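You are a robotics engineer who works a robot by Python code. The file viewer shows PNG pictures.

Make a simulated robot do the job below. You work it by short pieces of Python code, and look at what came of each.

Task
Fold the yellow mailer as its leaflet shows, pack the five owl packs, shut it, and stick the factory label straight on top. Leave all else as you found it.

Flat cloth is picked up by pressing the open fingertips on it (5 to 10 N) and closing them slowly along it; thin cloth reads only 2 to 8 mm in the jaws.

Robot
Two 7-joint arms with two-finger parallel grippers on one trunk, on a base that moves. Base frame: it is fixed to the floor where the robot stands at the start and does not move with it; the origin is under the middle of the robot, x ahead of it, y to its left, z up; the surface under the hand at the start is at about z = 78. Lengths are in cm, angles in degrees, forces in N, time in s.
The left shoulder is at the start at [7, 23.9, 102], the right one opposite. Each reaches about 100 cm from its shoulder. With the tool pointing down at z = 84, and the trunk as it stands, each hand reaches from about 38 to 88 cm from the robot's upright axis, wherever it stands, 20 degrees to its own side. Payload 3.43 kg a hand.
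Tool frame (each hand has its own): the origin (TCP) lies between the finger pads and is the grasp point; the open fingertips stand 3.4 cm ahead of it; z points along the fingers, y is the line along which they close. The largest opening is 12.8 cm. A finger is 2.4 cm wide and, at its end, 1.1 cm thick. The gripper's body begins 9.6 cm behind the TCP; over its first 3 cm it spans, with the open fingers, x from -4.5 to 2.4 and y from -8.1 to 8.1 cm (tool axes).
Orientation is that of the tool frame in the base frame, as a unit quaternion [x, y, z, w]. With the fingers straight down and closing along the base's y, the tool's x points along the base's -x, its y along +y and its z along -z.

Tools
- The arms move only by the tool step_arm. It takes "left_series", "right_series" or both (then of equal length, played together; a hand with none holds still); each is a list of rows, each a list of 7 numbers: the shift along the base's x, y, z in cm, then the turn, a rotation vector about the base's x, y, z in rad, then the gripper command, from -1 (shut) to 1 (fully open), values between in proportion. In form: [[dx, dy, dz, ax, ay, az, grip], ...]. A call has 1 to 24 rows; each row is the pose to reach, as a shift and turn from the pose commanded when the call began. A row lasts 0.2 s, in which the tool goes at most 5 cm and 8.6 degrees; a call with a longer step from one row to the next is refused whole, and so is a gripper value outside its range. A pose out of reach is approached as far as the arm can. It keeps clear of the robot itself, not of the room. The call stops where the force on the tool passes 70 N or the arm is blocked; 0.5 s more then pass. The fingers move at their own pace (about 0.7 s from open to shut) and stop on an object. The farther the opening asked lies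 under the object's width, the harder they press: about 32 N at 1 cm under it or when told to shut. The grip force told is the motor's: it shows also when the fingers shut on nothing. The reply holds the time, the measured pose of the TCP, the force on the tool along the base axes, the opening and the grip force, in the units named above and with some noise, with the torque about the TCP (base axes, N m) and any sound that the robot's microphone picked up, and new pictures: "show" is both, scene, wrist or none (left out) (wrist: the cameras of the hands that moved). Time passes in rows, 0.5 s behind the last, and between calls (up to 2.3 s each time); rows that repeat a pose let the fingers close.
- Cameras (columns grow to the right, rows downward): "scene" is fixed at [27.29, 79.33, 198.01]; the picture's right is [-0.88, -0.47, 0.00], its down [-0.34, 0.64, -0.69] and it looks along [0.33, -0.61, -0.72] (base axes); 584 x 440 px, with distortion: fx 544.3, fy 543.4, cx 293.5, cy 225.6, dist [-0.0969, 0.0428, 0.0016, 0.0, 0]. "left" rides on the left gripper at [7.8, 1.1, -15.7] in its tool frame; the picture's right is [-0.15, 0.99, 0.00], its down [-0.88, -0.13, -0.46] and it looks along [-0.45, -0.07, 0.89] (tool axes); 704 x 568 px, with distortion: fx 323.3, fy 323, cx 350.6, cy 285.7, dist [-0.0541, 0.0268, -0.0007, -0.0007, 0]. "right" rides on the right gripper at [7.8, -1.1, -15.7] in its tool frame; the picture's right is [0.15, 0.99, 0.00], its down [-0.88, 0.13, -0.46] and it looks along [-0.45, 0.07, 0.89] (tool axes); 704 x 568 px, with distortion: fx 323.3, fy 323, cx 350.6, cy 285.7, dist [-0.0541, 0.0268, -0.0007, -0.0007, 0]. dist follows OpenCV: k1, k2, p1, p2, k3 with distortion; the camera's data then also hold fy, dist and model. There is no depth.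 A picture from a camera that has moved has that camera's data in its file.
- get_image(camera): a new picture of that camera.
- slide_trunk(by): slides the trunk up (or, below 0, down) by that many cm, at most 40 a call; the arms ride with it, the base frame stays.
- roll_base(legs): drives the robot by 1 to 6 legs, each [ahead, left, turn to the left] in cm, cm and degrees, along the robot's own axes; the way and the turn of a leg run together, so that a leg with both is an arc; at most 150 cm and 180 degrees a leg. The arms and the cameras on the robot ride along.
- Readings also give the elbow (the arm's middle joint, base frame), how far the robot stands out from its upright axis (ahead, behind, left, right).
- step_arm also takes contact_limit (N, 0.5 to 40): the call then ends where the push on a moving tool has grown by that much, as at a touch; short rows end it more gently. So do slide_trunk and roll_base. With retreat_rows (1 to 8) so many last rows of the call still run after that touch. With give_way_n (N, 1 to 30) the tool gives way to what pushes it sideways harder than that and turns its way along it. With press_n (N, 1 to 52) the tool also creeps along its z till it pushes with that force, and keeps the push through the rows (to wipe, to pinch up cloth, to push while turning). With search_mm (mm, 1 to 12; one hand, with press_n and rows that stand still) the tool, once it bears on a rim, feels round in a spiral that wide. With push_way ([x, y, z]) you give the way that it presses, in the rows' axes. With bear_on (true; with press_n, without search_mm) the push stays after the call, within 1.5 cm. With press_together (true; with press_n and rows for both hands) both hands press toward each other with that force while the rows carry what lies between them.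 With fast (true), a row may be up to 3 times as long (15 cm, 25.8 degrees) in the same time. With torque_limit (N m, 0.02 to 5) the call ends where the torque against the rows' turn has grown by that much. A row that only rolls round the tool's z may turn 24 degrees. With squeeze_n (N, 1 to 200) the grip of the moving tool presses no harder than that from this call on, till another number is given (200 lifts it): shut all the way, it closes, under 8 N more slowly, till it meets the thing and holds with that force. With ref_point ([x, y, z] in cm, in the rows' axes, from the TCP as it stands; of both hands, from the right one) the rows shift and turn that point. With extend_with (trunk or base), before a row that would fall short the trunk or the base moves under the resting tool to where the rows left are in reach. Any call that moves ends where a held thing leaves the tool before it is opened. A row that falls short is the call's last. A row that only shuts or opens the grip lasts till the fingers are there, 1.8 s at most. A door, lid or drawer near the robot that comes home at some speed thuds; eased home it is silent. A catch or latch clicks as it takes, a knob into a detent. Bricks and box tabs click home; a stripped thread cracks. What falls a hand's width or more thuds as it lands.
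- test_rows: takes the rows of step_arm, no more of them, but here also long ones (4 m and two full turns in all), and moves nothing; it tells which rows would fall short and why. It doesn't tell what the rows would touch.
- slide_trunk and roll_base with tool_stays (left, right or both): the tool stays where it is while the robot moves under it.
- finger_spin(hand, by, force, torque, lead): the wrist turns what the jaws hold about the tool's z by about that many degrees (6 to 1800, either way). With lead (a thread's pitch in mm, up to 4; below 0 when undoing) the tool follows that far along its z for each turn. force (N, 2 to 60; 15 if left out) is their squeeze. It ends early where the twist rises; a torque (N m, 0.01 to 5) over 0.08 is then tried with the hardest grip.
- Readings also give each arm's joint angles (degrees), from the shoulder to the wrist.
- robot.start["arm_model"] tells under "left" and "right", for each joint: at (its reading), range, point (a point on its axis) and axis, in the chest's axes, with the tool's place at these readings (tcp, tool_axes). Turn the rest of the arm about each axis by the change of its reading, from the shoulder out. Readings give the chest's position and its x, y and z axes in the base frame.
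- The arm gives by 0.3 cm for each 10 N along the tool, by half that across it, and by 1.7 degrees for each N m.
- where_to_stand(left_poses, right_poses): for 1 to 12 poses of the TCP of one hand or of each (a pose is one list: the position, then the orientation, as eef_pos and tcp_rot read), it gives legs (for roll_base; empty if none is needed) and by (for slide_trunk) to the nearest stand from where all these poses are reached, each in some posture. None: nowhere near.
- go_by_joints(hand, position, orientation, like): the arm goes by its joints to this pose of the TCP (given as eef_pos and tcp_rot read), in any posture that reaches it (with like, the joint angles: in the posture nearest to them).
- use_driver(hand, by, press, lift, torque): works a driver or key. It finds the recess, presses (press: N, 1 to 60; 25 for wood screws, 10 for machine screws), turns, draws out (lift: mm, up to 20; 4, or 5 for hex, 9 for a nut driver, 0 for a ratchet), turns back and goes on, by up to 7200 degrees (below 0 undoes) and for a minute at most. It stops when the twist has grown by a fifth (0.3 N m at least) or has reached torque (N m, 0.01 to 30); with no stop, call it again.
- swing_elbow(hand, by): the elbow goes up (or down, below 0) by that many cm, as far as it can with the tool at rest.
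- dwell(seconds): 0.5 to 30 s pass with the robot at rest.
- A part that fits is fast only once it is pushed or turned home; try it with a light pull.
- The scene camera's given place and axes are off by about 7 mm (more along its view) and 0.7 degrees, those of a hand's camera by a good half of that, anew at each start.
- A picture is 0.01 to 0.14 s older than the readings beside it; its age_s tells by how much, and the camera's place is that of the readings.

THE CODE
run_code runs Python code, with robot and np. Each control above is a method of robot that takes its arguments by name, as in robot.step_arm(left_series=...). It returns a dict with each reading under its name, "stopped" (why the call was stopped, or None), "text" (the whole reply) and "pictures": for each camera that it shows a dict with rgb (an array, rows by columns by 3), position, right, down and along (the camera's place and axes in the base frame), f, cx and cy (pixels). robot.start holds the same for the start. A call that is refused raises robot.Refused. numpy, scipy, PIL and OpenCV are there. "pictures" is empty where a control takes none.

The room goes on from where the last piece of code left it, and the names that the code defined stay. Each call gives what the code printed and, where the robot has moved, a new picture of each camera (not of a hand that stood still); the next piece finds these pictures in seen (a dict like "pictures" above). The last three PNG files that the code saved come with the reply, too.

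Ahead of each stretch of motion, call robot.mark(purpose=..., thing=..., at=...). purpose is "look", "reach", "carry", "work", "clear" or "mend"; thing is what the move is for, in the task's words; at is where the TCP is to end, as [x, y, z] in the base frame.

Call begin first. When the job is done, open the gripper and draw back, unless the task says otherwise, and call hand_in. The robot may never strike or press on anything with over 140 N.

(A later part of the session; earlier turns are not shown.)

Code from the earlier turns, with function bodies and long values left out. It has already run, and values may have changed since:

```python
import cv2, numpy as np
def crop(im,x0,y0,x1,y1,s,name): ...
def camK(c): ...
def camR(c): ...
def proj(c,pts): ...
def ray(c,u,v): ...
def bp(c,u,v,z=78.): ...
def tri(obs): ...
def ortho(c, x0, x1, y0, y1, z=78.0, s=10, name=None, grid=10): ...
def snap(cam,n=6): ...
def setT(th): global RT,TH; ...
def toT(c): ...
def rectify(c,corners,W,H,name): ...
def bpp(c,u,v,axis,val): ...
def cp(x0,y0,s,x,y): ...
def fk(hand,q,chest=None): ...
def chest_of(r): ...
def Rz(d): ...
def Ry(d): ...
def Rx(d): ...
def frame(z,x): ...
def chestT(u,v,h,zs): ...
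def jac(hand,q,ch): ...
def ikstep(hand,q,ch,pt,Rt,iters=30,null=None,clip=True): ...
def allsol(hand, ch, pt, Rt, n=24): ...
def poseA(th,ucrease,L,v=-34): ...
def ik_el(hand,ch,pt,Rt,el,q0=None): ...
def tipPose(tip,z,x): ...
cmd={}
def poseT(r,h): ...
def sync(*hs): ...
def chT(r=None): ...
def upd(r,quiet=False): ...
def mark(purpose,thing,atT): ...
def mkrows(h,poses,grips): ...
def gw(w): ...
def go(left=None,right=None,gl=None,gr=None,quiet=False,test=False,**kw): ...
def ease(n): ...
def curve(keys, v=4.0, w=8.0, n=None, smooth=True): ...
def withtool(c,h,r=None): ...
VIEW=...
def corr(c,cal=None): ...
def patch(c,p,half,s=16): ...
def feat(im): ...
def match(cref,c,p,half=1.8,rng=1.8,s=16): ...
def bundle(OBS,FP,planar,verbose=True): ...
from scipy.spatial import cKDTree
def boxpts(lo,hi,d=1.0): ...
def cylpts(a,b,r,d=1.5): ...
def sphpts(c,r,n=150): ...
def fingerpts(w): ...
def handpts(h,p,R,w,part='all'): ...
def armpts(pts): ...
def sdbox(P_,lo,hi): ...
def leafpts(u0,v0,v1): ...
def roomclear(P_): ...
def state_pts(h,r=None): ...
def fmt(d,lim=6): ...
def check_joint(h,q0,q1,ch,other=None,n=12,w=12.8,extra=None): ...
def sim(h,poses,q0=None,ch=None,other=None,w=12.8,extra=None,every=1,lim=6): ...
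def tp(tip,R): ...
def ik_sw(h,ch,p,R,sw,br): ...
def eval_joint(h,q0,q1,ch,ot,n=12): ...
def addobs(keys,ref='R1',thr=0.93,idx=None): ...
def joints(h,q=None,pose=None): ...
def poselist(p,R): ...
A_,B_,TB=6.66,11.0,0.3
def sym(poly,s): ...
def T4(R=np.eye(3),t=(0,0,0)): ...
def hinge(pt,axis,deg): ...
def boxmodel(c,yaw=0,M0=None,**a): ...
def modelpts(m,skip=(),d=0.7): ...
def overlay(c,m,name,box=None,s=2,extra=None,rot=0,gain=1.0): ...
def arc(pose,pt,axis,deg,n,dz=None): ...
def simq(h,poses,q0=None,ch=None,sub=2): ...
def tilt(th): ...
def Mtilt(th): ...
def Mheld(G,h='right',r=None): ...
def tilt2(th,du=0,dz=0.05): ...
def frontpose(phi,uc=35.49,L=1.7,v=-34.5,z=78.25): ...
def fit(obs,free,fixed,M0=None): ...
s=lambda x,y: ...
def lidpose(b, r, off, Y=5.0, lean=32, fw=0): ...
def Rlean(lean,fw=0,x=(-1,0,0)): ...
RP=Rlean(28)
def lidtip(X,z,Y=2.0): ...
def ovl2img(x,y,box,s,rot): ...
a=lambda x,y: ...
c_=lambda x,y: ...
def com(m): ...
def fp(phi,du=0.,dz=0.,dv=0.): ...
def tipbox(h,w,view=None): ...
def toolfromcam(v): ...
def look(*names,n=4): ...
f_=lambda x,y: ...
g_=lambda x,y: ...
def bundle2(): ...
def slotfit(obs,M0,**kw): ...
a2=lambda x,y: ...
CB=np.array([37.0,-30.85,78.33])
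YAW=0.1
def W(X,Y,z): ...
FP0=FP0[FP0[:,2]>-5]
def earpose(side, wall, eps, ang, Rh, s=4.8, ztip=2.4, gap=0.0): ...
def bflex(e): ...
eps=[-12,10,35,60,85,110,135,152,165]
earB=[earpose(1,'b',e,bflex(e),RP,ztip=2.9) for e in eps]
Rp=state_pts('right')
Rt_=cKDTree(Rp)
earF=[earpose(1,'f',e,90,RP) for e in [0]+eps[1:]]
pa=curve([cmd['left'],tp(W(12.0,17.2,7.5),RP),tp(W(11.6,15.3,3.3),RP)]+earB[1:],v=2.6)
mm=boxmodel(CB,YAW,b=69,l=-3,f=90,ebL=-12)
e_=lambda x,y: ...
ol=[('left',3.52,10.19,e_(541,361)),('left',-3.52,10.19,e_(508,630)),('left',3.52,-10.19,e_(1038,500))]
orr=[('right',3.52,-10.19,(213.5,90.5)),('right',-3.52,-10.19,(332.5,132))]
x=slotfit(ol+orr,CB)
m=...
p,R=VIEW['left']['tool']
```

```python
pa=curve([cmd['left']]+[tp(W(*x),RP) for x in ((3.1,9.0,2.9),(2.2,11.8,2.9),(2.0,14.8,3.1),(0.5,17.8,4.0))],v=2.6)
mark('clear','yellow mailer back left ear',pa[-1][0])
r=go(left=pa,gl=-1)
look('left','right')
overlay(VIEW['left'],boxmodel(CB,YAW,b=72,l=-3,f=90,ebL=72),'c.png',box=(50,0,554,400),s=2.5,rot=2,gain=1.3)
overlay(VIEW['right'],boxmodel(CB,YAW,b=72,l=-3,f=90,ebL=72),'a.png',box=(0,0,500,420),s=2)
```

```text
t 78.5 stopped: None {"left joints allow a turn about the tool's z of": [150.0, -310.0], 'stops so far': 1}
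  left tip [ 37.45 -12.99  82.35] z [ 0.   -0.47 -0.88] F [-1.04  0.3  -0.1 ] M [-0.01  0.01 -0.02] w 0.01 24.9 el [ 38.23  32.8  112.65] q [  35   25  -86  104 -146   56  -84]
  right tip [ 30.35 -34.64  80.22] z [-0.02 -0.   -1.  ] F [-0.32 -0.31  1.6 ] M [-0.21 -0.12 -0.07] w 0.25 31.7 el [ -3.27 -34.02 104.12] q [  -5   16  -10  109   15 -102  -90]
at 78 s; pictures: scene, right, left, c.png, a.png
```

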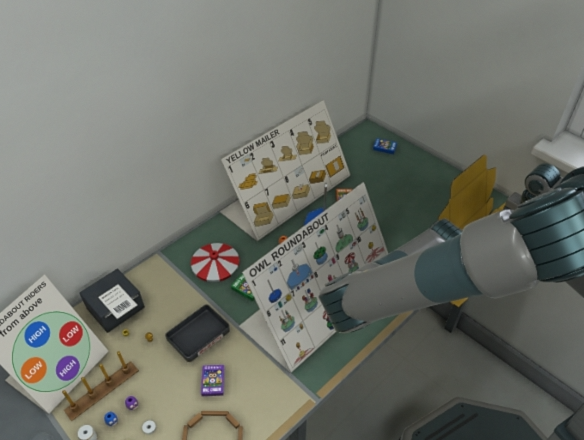

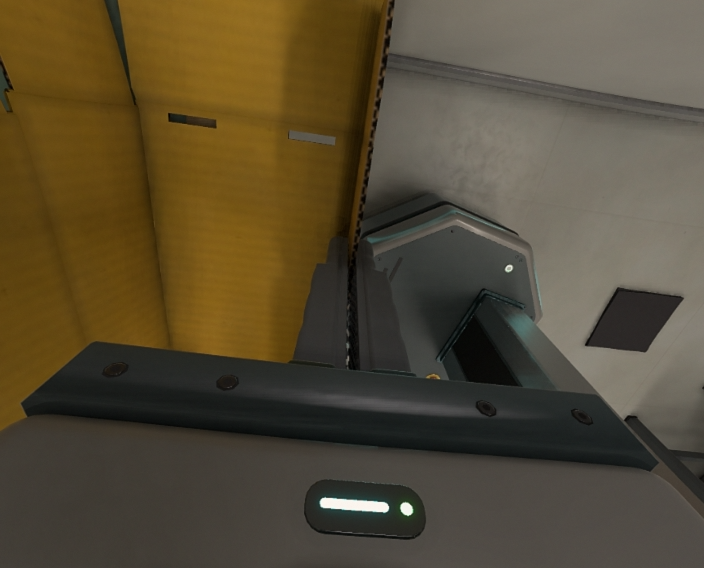

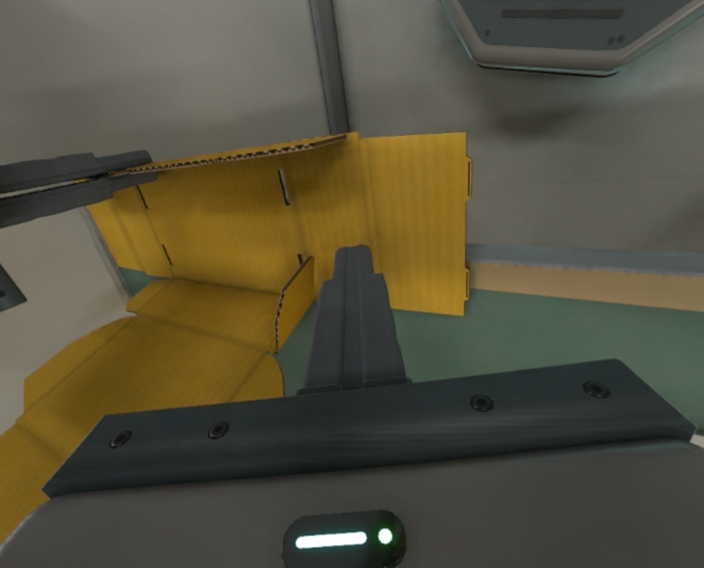

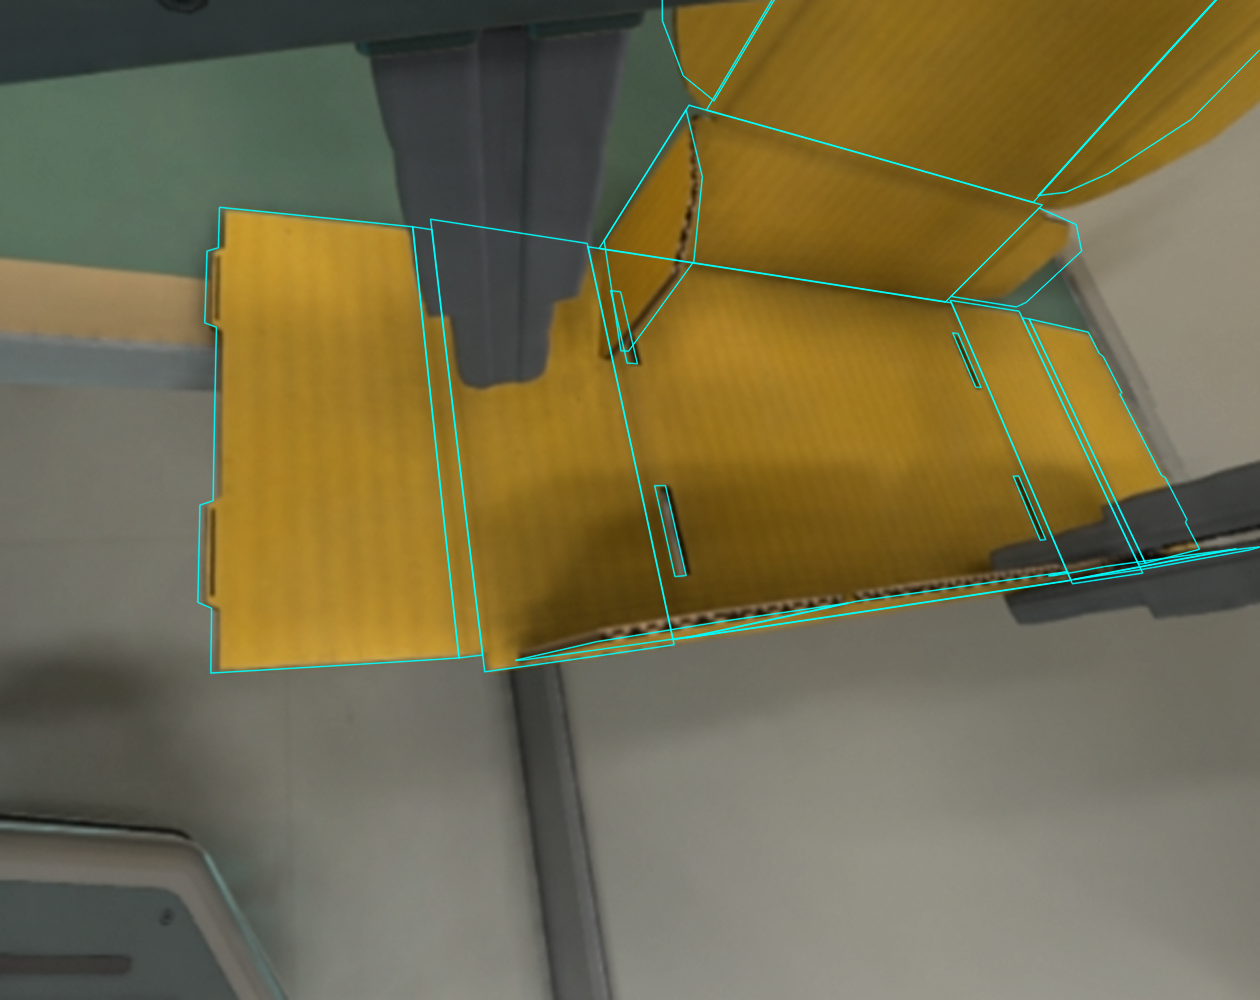

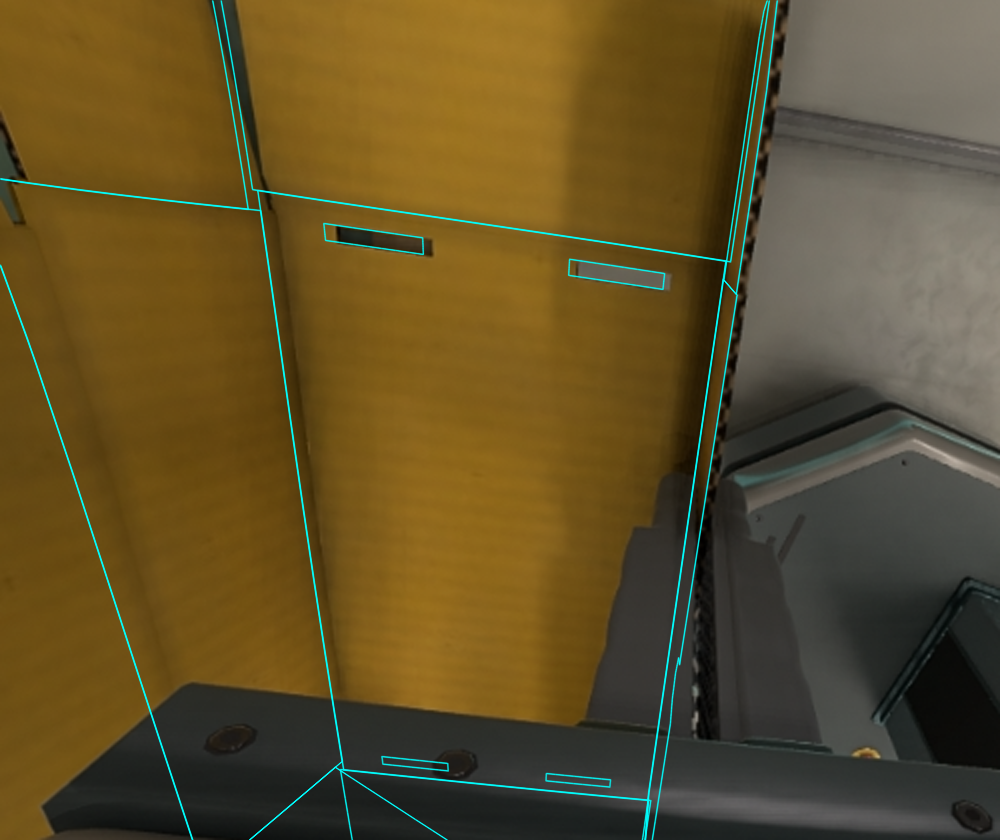

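```python
e2=lambda x,y: ovl2img(x,y,(50,0,554,400),2.5,2)
x=slotfit([('left',-3.52,10.19,e2(673,531)),('left',3.52,-10.19,e2(967,361)),('left',-3.52,-10.19,e2(1030,509)),('right',3.52,-10.19,a2(384,241)),('right',-3.52,-10.19,a2(623,276))],CB)
m,d=fit([('left','ebL',3,e2(679,271)),('left','ebL',2,e2(610,357)),('left','back',2,e2(695,116)),('left','back',3,e2(1047,210)),('right','back',3,a2(22,182))],{'b':75,'ebL':70},{'u':x[0],'v':x[1],'yaw':x[2],'f':90,'ebR':-12})
CB=np.array([36.85,-30.88,78.33]); YAW=0.0
earF={e:earpose(1,'f',e,90,RP,s=5.0,ztip=2.3) for e in (0,15,35,60,85,110,135,150,160,168)}
pa=curve([cmd['left'],tp(W(-4.5,19.3,3.4),RP),tp(W(-8.3,18.6,2.5),RP),tp(W(-8.8,16.3,2.3),RP)]+[earF[e] for e in (15,35,60,85,110,135)],v=2.3)
print(len(pa)); mm=boxmodel(CB,YAW,b=75,l=-3,f=90,ebL=68)
sim('left',pa[:8],other=state_pts('right'),w=0,extra=modelpts(mm,skip=('oL','base','sL','iL')),lim=6)
if 'every row' in go(left=pa,test=True):
    mark('work','yellow mailer front left ear',earF[160][0])
    r=go(left=pa+[pa[-1]],gl=-1)
    look('left','right')
    overlay(VIEW['left'],boxmodel(CB,YAW,b=75,l=-3,f=90,ebL=68,efL=135),'c.png',box=(100,50,604,450),s=2.5,rot=2,gain=1.3)
```

```text
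box [ 36.84 -30.83  -0.19  78.34] res [ 1.4 -0.7 -0.4 -1.  -0.2 -1.1 -1.5 -0.6  0.1  0.2  0.1]
{'b': 77.89, 'ebL': 67.66} res [ 2.  -5.6  1.6 -2.3 -1.2 -1.4 -2.7 -3.3 -7.5 -0.7]
12
0 tip [ 36.38 -12.5   82.26] el [ 38.  33. 113.] q [  35   26  -87  105 -147   55  -83]  {'table': 4.0, 'box': 4.7}
1 tip [ 34.29 -11.8   82.02] el [ 36.  34. 112.] q [  33   26  -87  107 -150   56  -82]  {'table': 4.9, 'box': 3.2}
2 tip [ 32.11 -11.58  81.69] el [ 35.  34. 111.] q [  30   26  -87  109 -153   57  -80]  {'box': 1.8}
3 tip [ 29.95 -11.81  81.22] el [ 34.  34. 110.] q [  28   25  -88  110 -156   58  -79]  {'box': 1.4}
4 tip [ 28.31 -12.9   80.74] el [ 33.  33. 109.] q [  27   23  -88  109 -158   59  -77]  {'box': 0.8}
5 tip [ 28.47 -14.85  80.63] el [ 33.  31. 109.] q [  28   21  -88  107 -158   60  -78]  {'box': 0.5}
6 tip [ 30.66 -15.18  80.63] el [ 34.  31. 110.] q [  29   21  -88  105 -155   58  -79]  {'box': 0.2}
7 tip [ 32.78 -15.73  80.63] el [ 36.  30. 110.] q [  31   21  -87  103 -152   57  -81]  {'table': 5.4, 'box': 1.4}
test: every row is in reach
t 81.5 stopped: None {"left joints allow a turn about the tool's z of": [160.0, -300.0], 'stops so far': 1}
  left tip [ 35.14 -22.74  80.65] z [ 0.   -0.47 -0.88] F [ 0.34  1.26 -0.4 ] M [ 0.03 -0.04  0.  ] w 0.01 25.2 el [ 36.49  22.79 110.46] q [  34   12  -87   93 -148   57  -82]
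  right tip [ 30.3  -34.76  80.17] z [-0.02 -0.   -1.  ] F [-0.02 -0.95  1.6 ] M [-0.17 -0.22 -0.06] w 0.25 32.2 el [ -3.27 -34.02 104.12] q [  -5   17  -10  109   15 -102  -90]
at 81 s; pictures: scene, left, c.png
```

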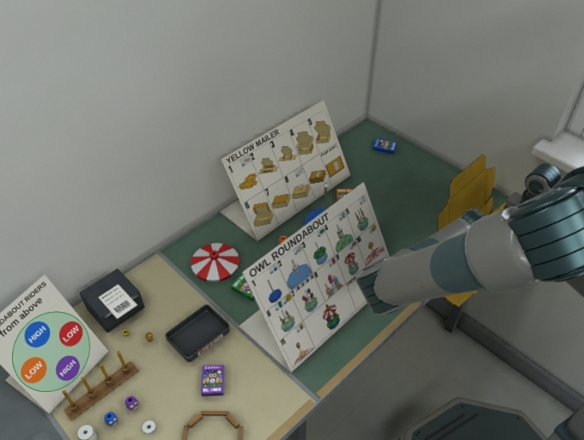

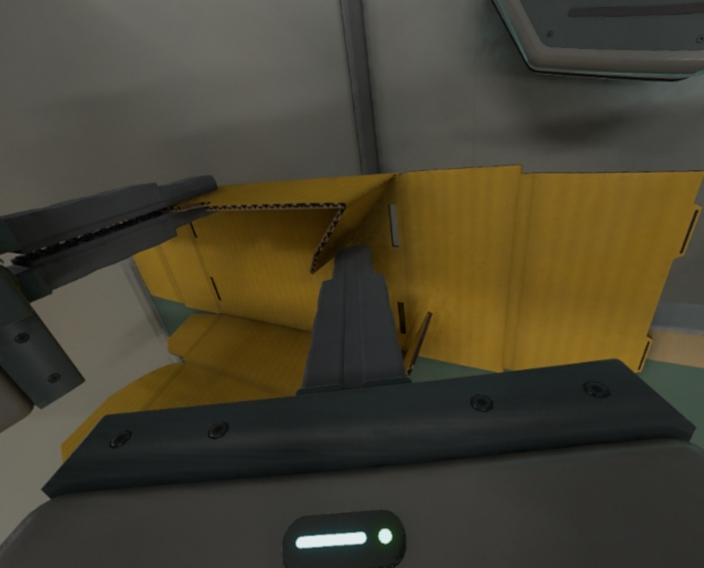

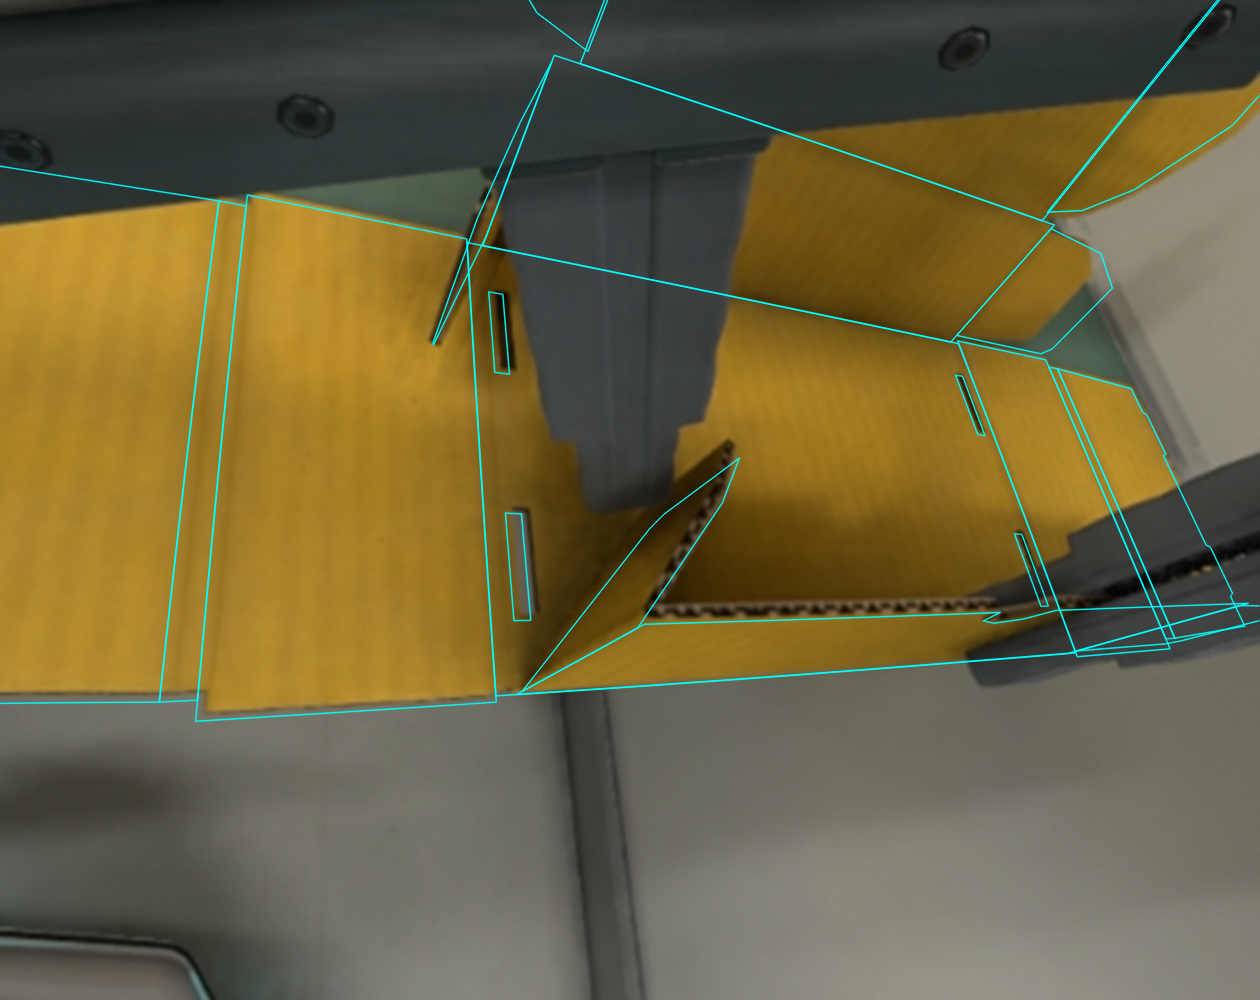

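```python
mark('work','yellow mailer front left ear',earF[168][0])
r=go(left=[earF[150],earF[160],earF[168]],gl=-1,contact_limit=5)
look('left')
overlay(VIEW['left'],boxmodel(CB,YAW,b=75,l=-3,f=91,ebL=68,efL=165),'c.png',box=(100,50,604,450),s=2.5,rot=2,gain=1.3)
```

```text
t 83.2 stopped: None {"left joints allow a turn about the tool's z of": [170.0, -290.0], 'stops so far': 1}
  left tip [ 33.   -25.08  80.76] z [ 0.   -0.47 -0.88] F [0.71 0.75 0.  ] M [ 0.03 -0.01  0.02] w 0.01 24.8 el [ 35.74  20.73 109.81] q [  33    9  -87   92 -151   58  -80]
  right tip [ 30.29 -34.77  80.16] z [-0.02 -0.   -1.  ] F [ 0.17 -1.2   1.1 ] M [-0.19 -0.13 -0.06] w 0.25 32.0 el [ -3.27 -34.02 104.12] q [  -5   16  -10  109   15 -102  -90]
at 83 s; pictures: scene, left, c.png
```

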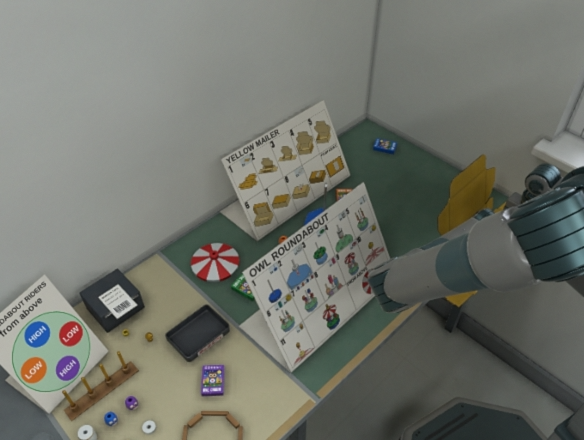

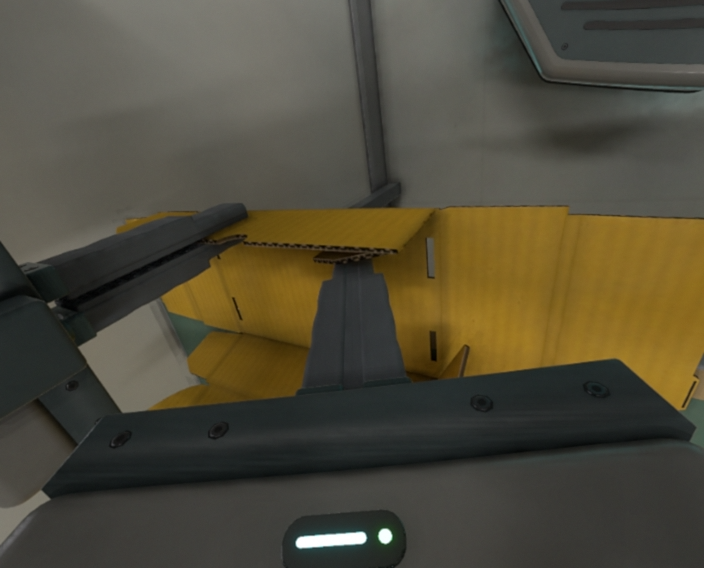

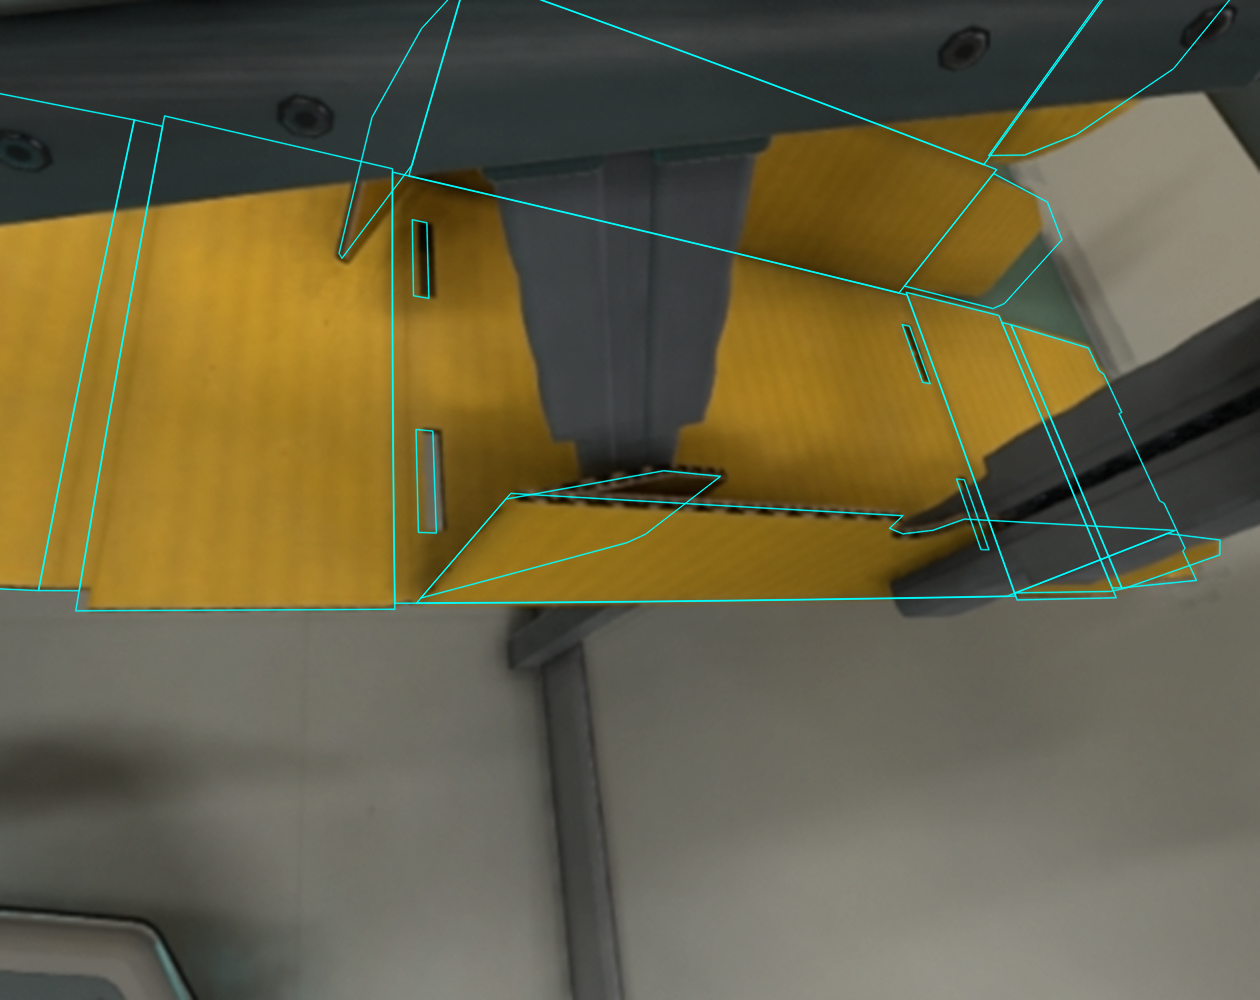

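```python
pa=curve([cmd['left'],earF[135],earF[110],tp(W(-1.9,13.5,2.8),RP),tp(W(-1.3,19,3.6),RP),tp(W(-0.6,25.3,2.2),RP)],v=3.4)
mark('reach','yellow mailer left side wall',pa[-1][0])
r=go(left=pa,gl=-1)
look('left','right')
overlay(VIEW['left'],boxmodel(CB,YAW,b=75,l=-3,f=91,ebL=67,efL=85),'c.png',box=(50,50,454,400),s=3,rot=2,gain=1.3)
```

```text
t 85.2 stopped: None {"left joints allow a turn about the tool's z of": [130.0, -240.0], 'stops so far': 1}
  left tip [36.38 -5.76 80.39] z [ 0.   -0.47 -0.88] F [ 0.58  0.5  -0.8 ] M [ 0.   -0.01  0.  ] w 0.01 25.2 el [ 36.16  39.51 113.68] q [  32   34  -86  108 -148   50  -86]
  right tip [ 30.25 -34.73  80.22] z [-0.02 -0.   -1.  ] F [-0.75  0.39  0.5 ] M [-0.15 -0.11 -0.09] w 0.25 32.2 el [ -3.26 -33.75 104.36] q [  -5   16  -10  109   15 -102  -90]
at 85 s; pictures: scene, left, c.png
```

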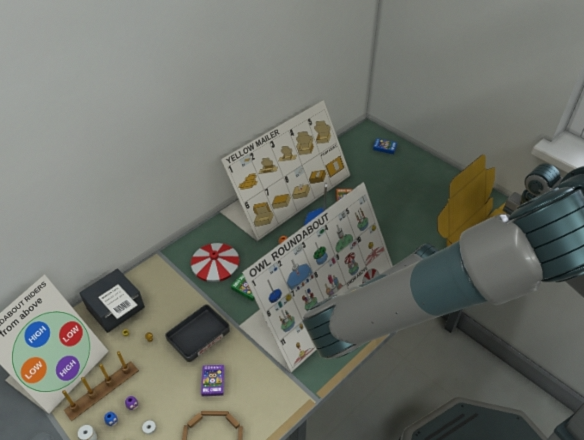

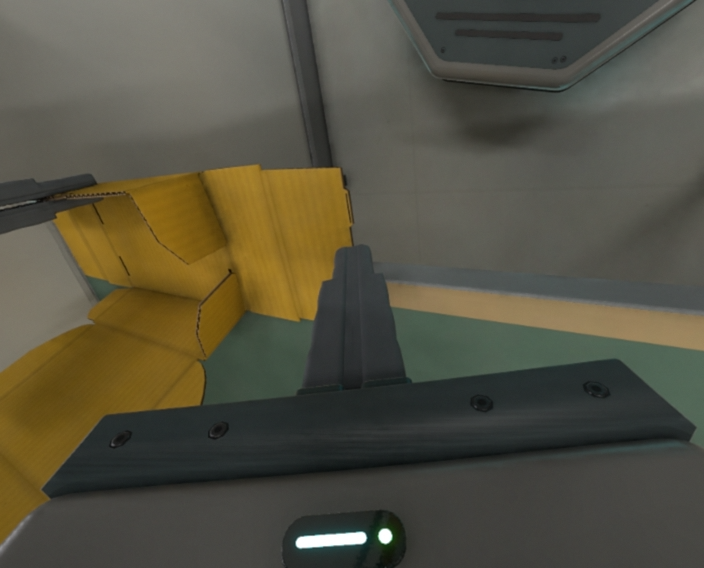

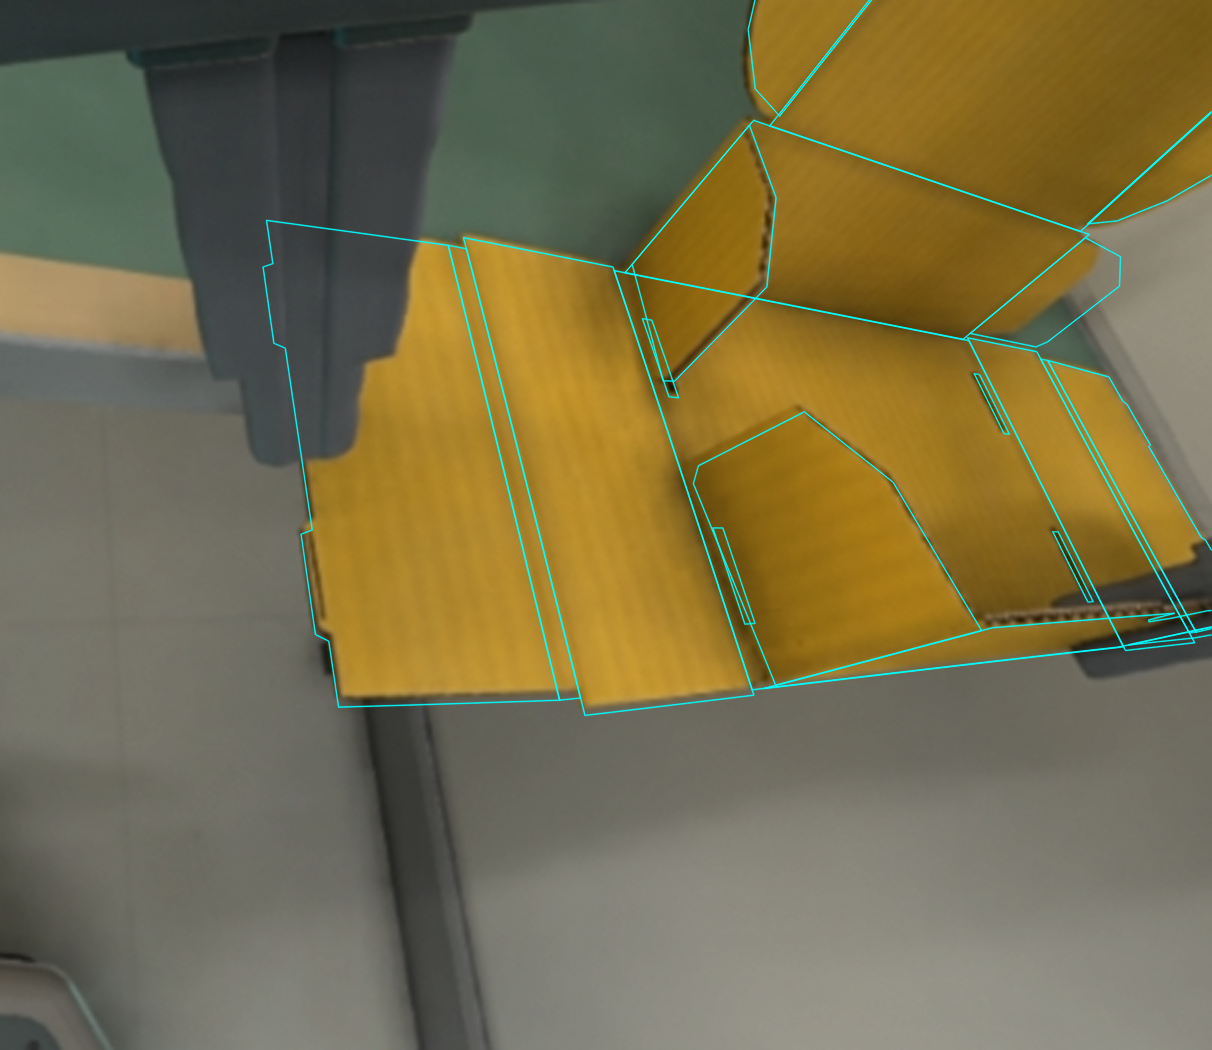

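```python
XF=-0.6
pa=curve([cmd['left']]+[tp(W(XF,y,z),RP) for y,z in ((25.5,-0.3),(23.7,-4.0),(22.95,-3.0),(22.8,-0.3),(21.8,3.4),(19.9,6.1),(17,6.3),(14.2,5.2),(12.2,4.7))],v=1.9)
print(len(pa)); sim('left',pa,other=state_pts('right'),w=0,lim=4,every=2)
if 'every row' in go(left=pa,test=True):
    mark('work','yellow mailer left side wall',pa[-1][0])
    r=go(left=pa,gl=-1)
    look('left','right')
    overlay(VIEW['left'],boxmodel(CB,YAW,b=75,l=-3,f=91,ebL=88,efL=88,oL=90,sL=10,iL=10),'c.png',box=(100,50,504,400),s=3,rot=2,gain=1.3)
```

```text
15
0 tip [36.25 -5.43 79.53] el [ 36.  39. 114.] q [  31   34  -87  107 -148   49  -87]  {'table': 1.8}
2 tip [36.25 -5.91 75.91] el [ 35.  38. 112.] q [  30   32  -88  100 -148   45  -88]  {'table': 1.5}
4 tip [36.25 -7.96 75.63] el [ 35.  36. 112.] q [  30   29  -88   98 -148   45  -88]  {'table': 1.5}
6 tip [36.25 -8.29 79.31] el [ 36.  37. 113.] q [  32   30  -87  104 -148   50  -86]  {'table': 1.7}
8 tip [36.25 -9.54 82.78] el [ 37.  36. 113.] q [  33   30  -86  109 -147   55  -84]  {}
10 tip [ 36.25 -12.41  84.58] el [ 38.  34. 113.] q [  35   26  -85  109 -146   59  -83]  {}
12 tip [ 36.25 -15.94  83.84] el [ 38.  30. 112.] q [  35   21  -85  104 -146   59  -83]  {}
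14 tip [ 36.25 -18.68  83.03] el [ 38.  27. 112.] q [  35   18  -85  100 -146   59  -83]  {}
test: every row is in reach
t 88.8 stopped: None {"left joints allow a turn about the tool's z of": [160.0, -300.0], 'stops so far': 1}
  left tip [ 36.29 -18.87  82.99] z [ 0.   -0.47 -0.88] F [ 0.21  1.32 -0.7 ] M [ 0.08 -0.01  0.02] w 0.01 24.9 el [ 37.54  27.19 111.41] q [  35   18  -85  100 -147   59  -82]
  right tip [ 30.21 -34.81  80.24] z [-0.01  0.   -1.  ] F [-0.91 -1.76  0.8 ] M [ 0.2  -0.09  0.06] w 0.25 32.0 el [ -3.26 -34.02 104.33] q [  -5   16  -10  109   16 -102  -90]
at 89 s; pictures: scene, left, c.png
```

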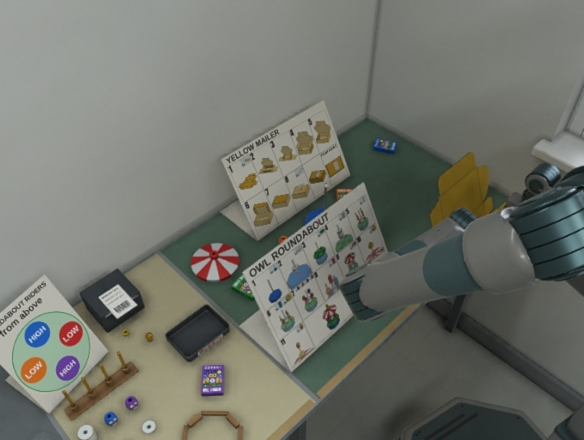

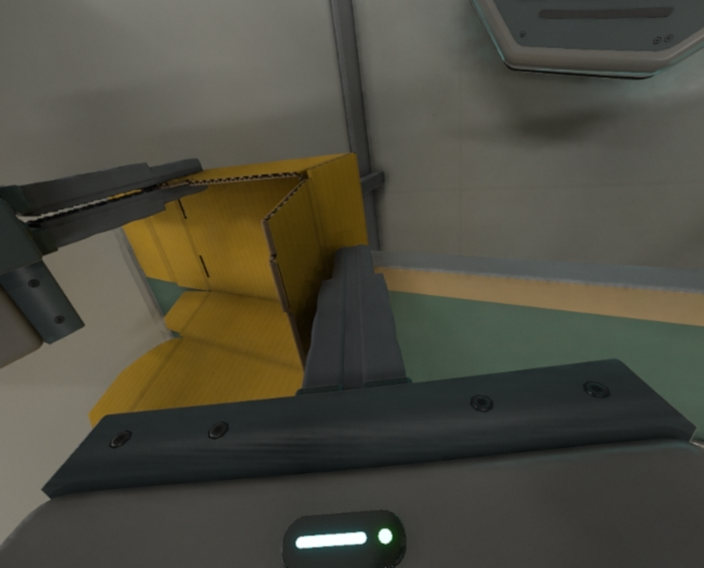

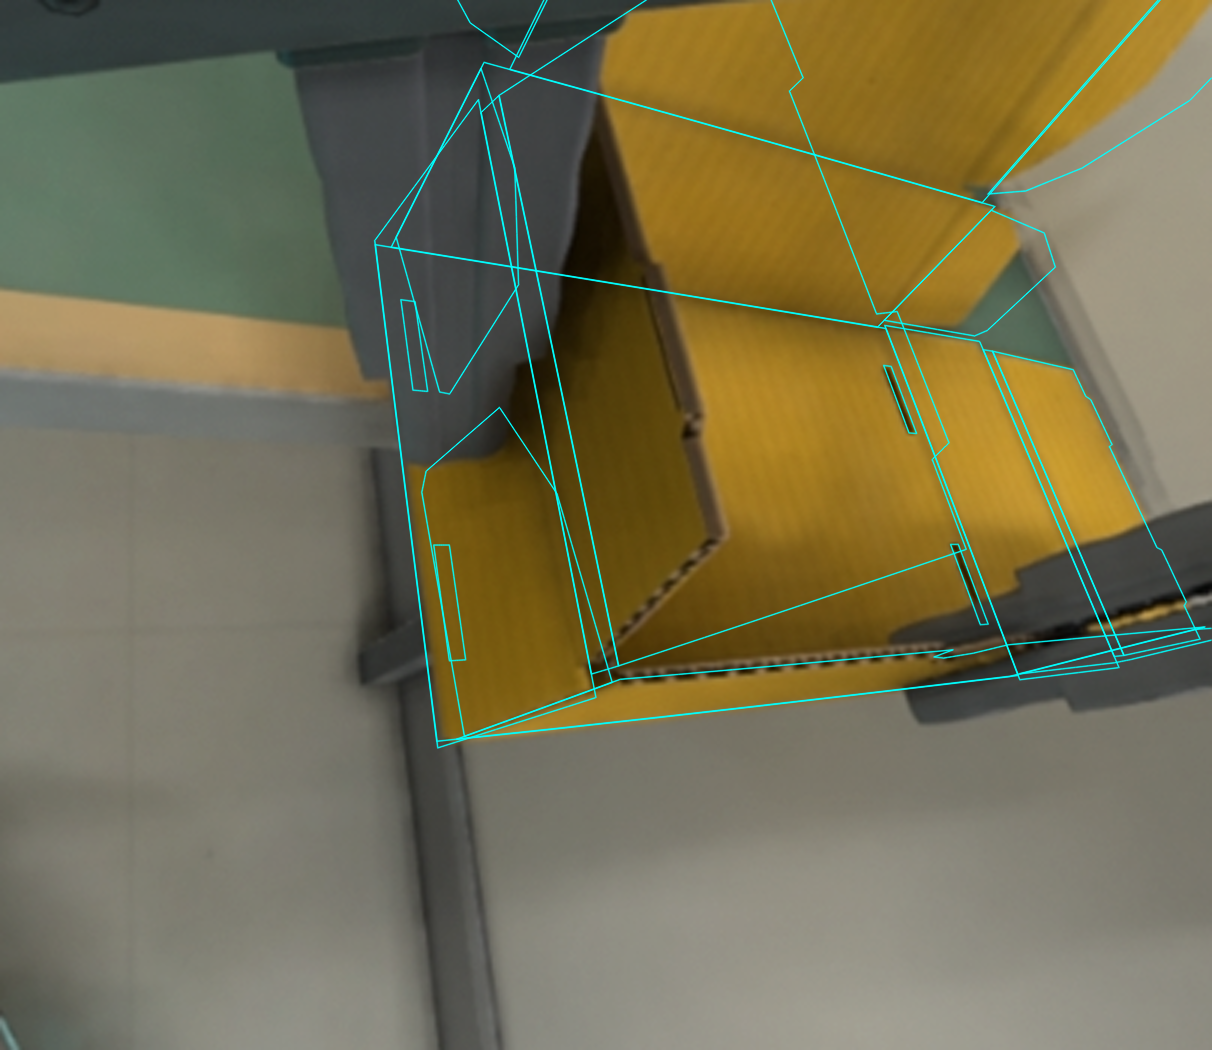

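```python
look('scene',n=8)
e3=lambda x,y: ovl2img(x,y,(100,50,504,400),3,2)
m,d=fit([('left','back',3,e3(975,192)),('left','iL',11,e3(724,538)),('left','iL',9,e3(703,415)),('left','oL',3,e3(588,682))],{'b':70,'oL':90,'sL':-10},{'u':CB[0],'v':CB[1],'yaw':0,'f':91,'ebL':88,'efL':88,'ebR':-14,'iL':-8,'l':-4})
overlay(VIEW['scene'],m,'a.png',box=(400,130,540,290),s=6)
overlay(VIEW['right'],m,'b.png',box=(0,0,500,420),s=2,gain=1.3)
```

```text
{'b': 65.96, 'oL': 88.22, 'sL': -10.14} res [-0.5  0.6 -0.7 -4.3  0.  -2.6  0.5 -5.3]
at 89 s; pictures: a.png, b.png
```

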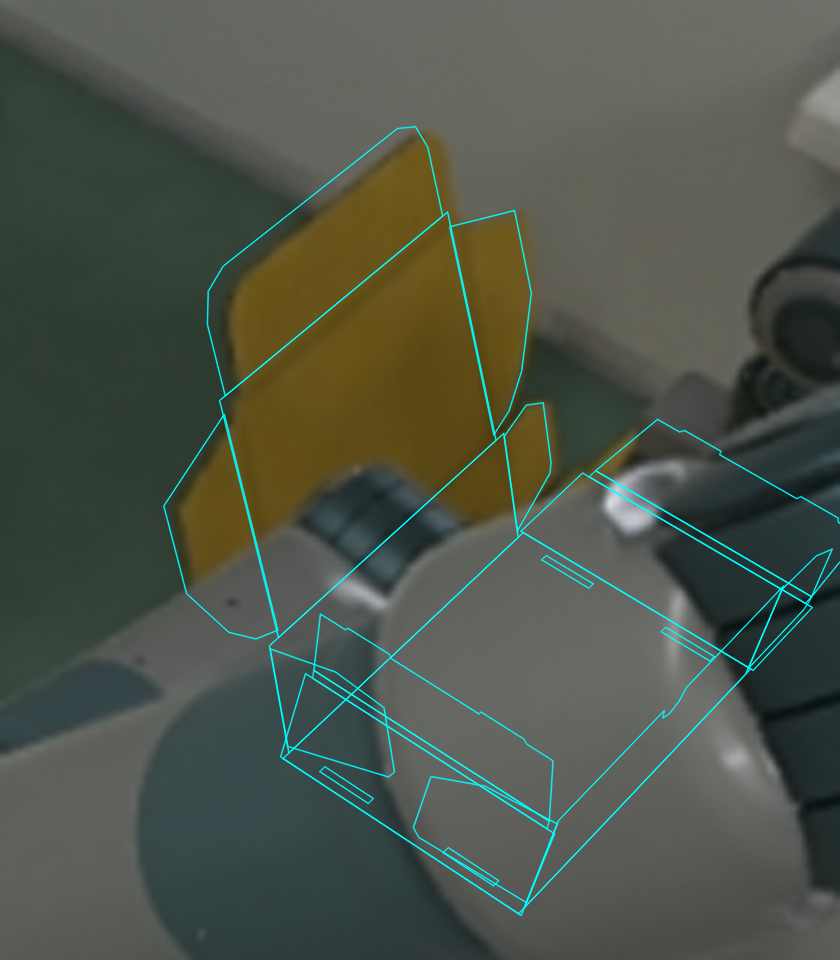

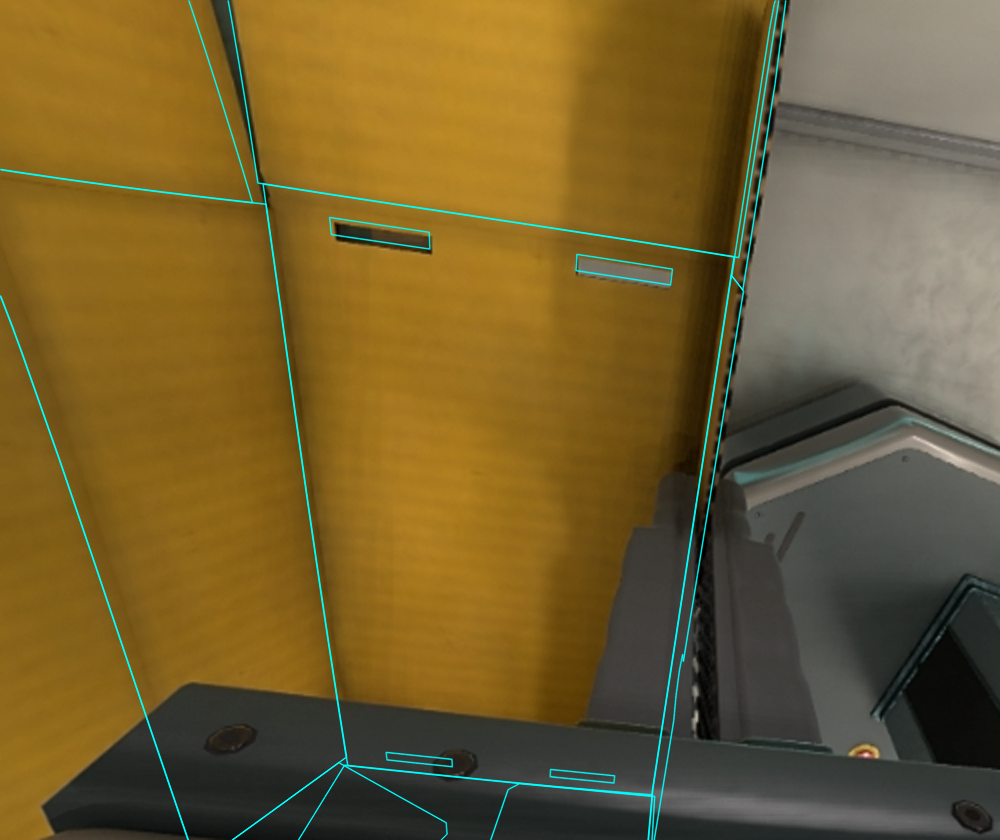

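```python
def rollpose(side,beta,lam,w=None,r=4.0,X=0.3,gapO=0.4,dz=0.,xdir=(-1,0,0)):
    b=np.radians(beta); l=np.radians(lam); c=np.array([np.cos(l),-np.sin(l)])
    h2=np.array([11,6.2])+0.67*np.array([-np.sin(b/2),np.cos(b/2)])
    K=h2+r*np.array([-np.sin(b),np.cos(b)])+0.25*np.array([np.cos(b),np.sin(b)])
    pad=K+1.0*c if beta<90-lam else K
    if w is None: w=(11.25+gapO-pad[0])/c[0]
    T=pad+w/2*c
    R=frame([0,-side*np.sin(l),-np.cos(l)],xdir)
    return tp(W(X,side*T[0],T[1]+dz),Rz(YAW)@R),w
def backcorner(side,y,z,w,lam=28,X=0.3,xdir=(-1,0,0)):
    l=np.radians(lam); T=np.array([y,z])+(1.0+w/2)*np.array([np.cos(l),-np.sin(l)])
    return tp(W(X,side*T[0],T[1]),Rz(YAW)@frame([0,-side*np.sin(l),-np.cos(l)],xdir)),w
seq=[backcorner(1,11.3,6.3,0,X=-0.4),backcorner(1,11.3,7.8,1.5,X=-0.1),backcorner(1,11.0,9.4,3.0),backcorner(1,10.2,10.2,4.5),rollpose(1,27,28,6.2),rollpose(1,45,28,6.2),rollpose(1,61,28,6.2),rollpose(1,76,28,6.2),rollpose(1,90,27),rollpose(1,102,24),rollpose(1,110,22)]
ws=[s_[1] for s_ in seq]; ws[-1]=ws[-2]; print(np.round(ws,2))
pa=[s_[0] for s_ in seq]
Rp=state_pts('right'); Rt_=cKDTree(Rp)
for (p,R),w in seq+[rollpose(1,140,11),rollpose(1,180,0,gapO=0)]:
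    A=handpts('left',p,R,w); print(p+3.4*R[:,2]-CB,round(w,2),Rt_.query(A)[0].min().round(1),fmt(roomclear(A),3))
els,qs,es=simq('left',pa+[rollpose(1,140,11)[0],rollpose(1,180,0)[0]]); print(np.round(qs[-1]),els[-1])
if 'every row' in go(left=pa,gl=[gw(w) for w in ws],test=True):
    mark('work','yellow mailer left inner wall',rollpose(1,180,0,gapO=0)[0][0])
    r=go(left=pa,gl=[gw(w) for w in ws])
    look('left','right','scene')
    overlay(VIEW['left'],boxmodel(CB,YAW,b=70,l=-3,f=91,ebL=88,efL=88,oL=88,sL=55,iL=55),'c.png',box=(100,50,554,400),s=3,rot=2,gain=1.3)
```

```text
[0.   1.5  3.   4.5  6.2  6.2  6.2  6.2  5.75 5.62 5.62]
[-0.4  12.18  5.83] 0 10.6 {}
[-0.1  12.85  6.98] 1.5 11.3 {}
[ 0.3  13.21  8.23] 3.0 11.4 {}
[ 0.3  13.07  8.67] 4.5 10.6 {}
[ 0.3  12.87  8.6 ] 6.2 9.6 {}
[ 0.3  11.71  7.9 ] 6.2 8.8 {}
[ 0.3  10.9   7.01] 6.2 8.3 {}
[0.3  9.5  6.48] 6.2 7.2 {}
[0.3  9.09 5.62] 5.75 7.3 {}
[0.3  9.08 4.89] 5.62 6.5 {}
[0.3  9.13 4.43] 5.44 6.0 {}
[0.3  9.63 3.13] 4.12 3.7 {'table': 2.9}
[ 0.3  10.66  2.2 ] 1.17 2.1 {'table': 2.6}
[  43.   -0.  -90.   80. -137.   83.  -83.] [ 39.12  13.12 113.99]
test: every row is in reach
t 91.4 stopped: None {"left joints allow a turn about the tool's z of": [160.0, -290.0], 'stops so far': 1}
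  left tip [ 37.27 -21.73  83.95] z [ 0.   -0.4  -0.91] F [-0.96 14.69 27.4 ] M [-0.76  0.03  0.04] w 5.63 0.1 el [ 39.07  23.   112.4 ] q [  39   12  -85   96 -144   65  -82]
  right tip [ 30.06 -35.11  80.16] z [-0.02 -0.02 -1.  ] F [ 0.17 -9.17 -4.2 ] M [-0.52 -0.05 -0.35] w 0.25 32.2 el [ -3.08 -33.92 104.12] q [  -5   16  -10  108   14 -101  -89]
at 91 s; pictures: scene, left, c.png
```

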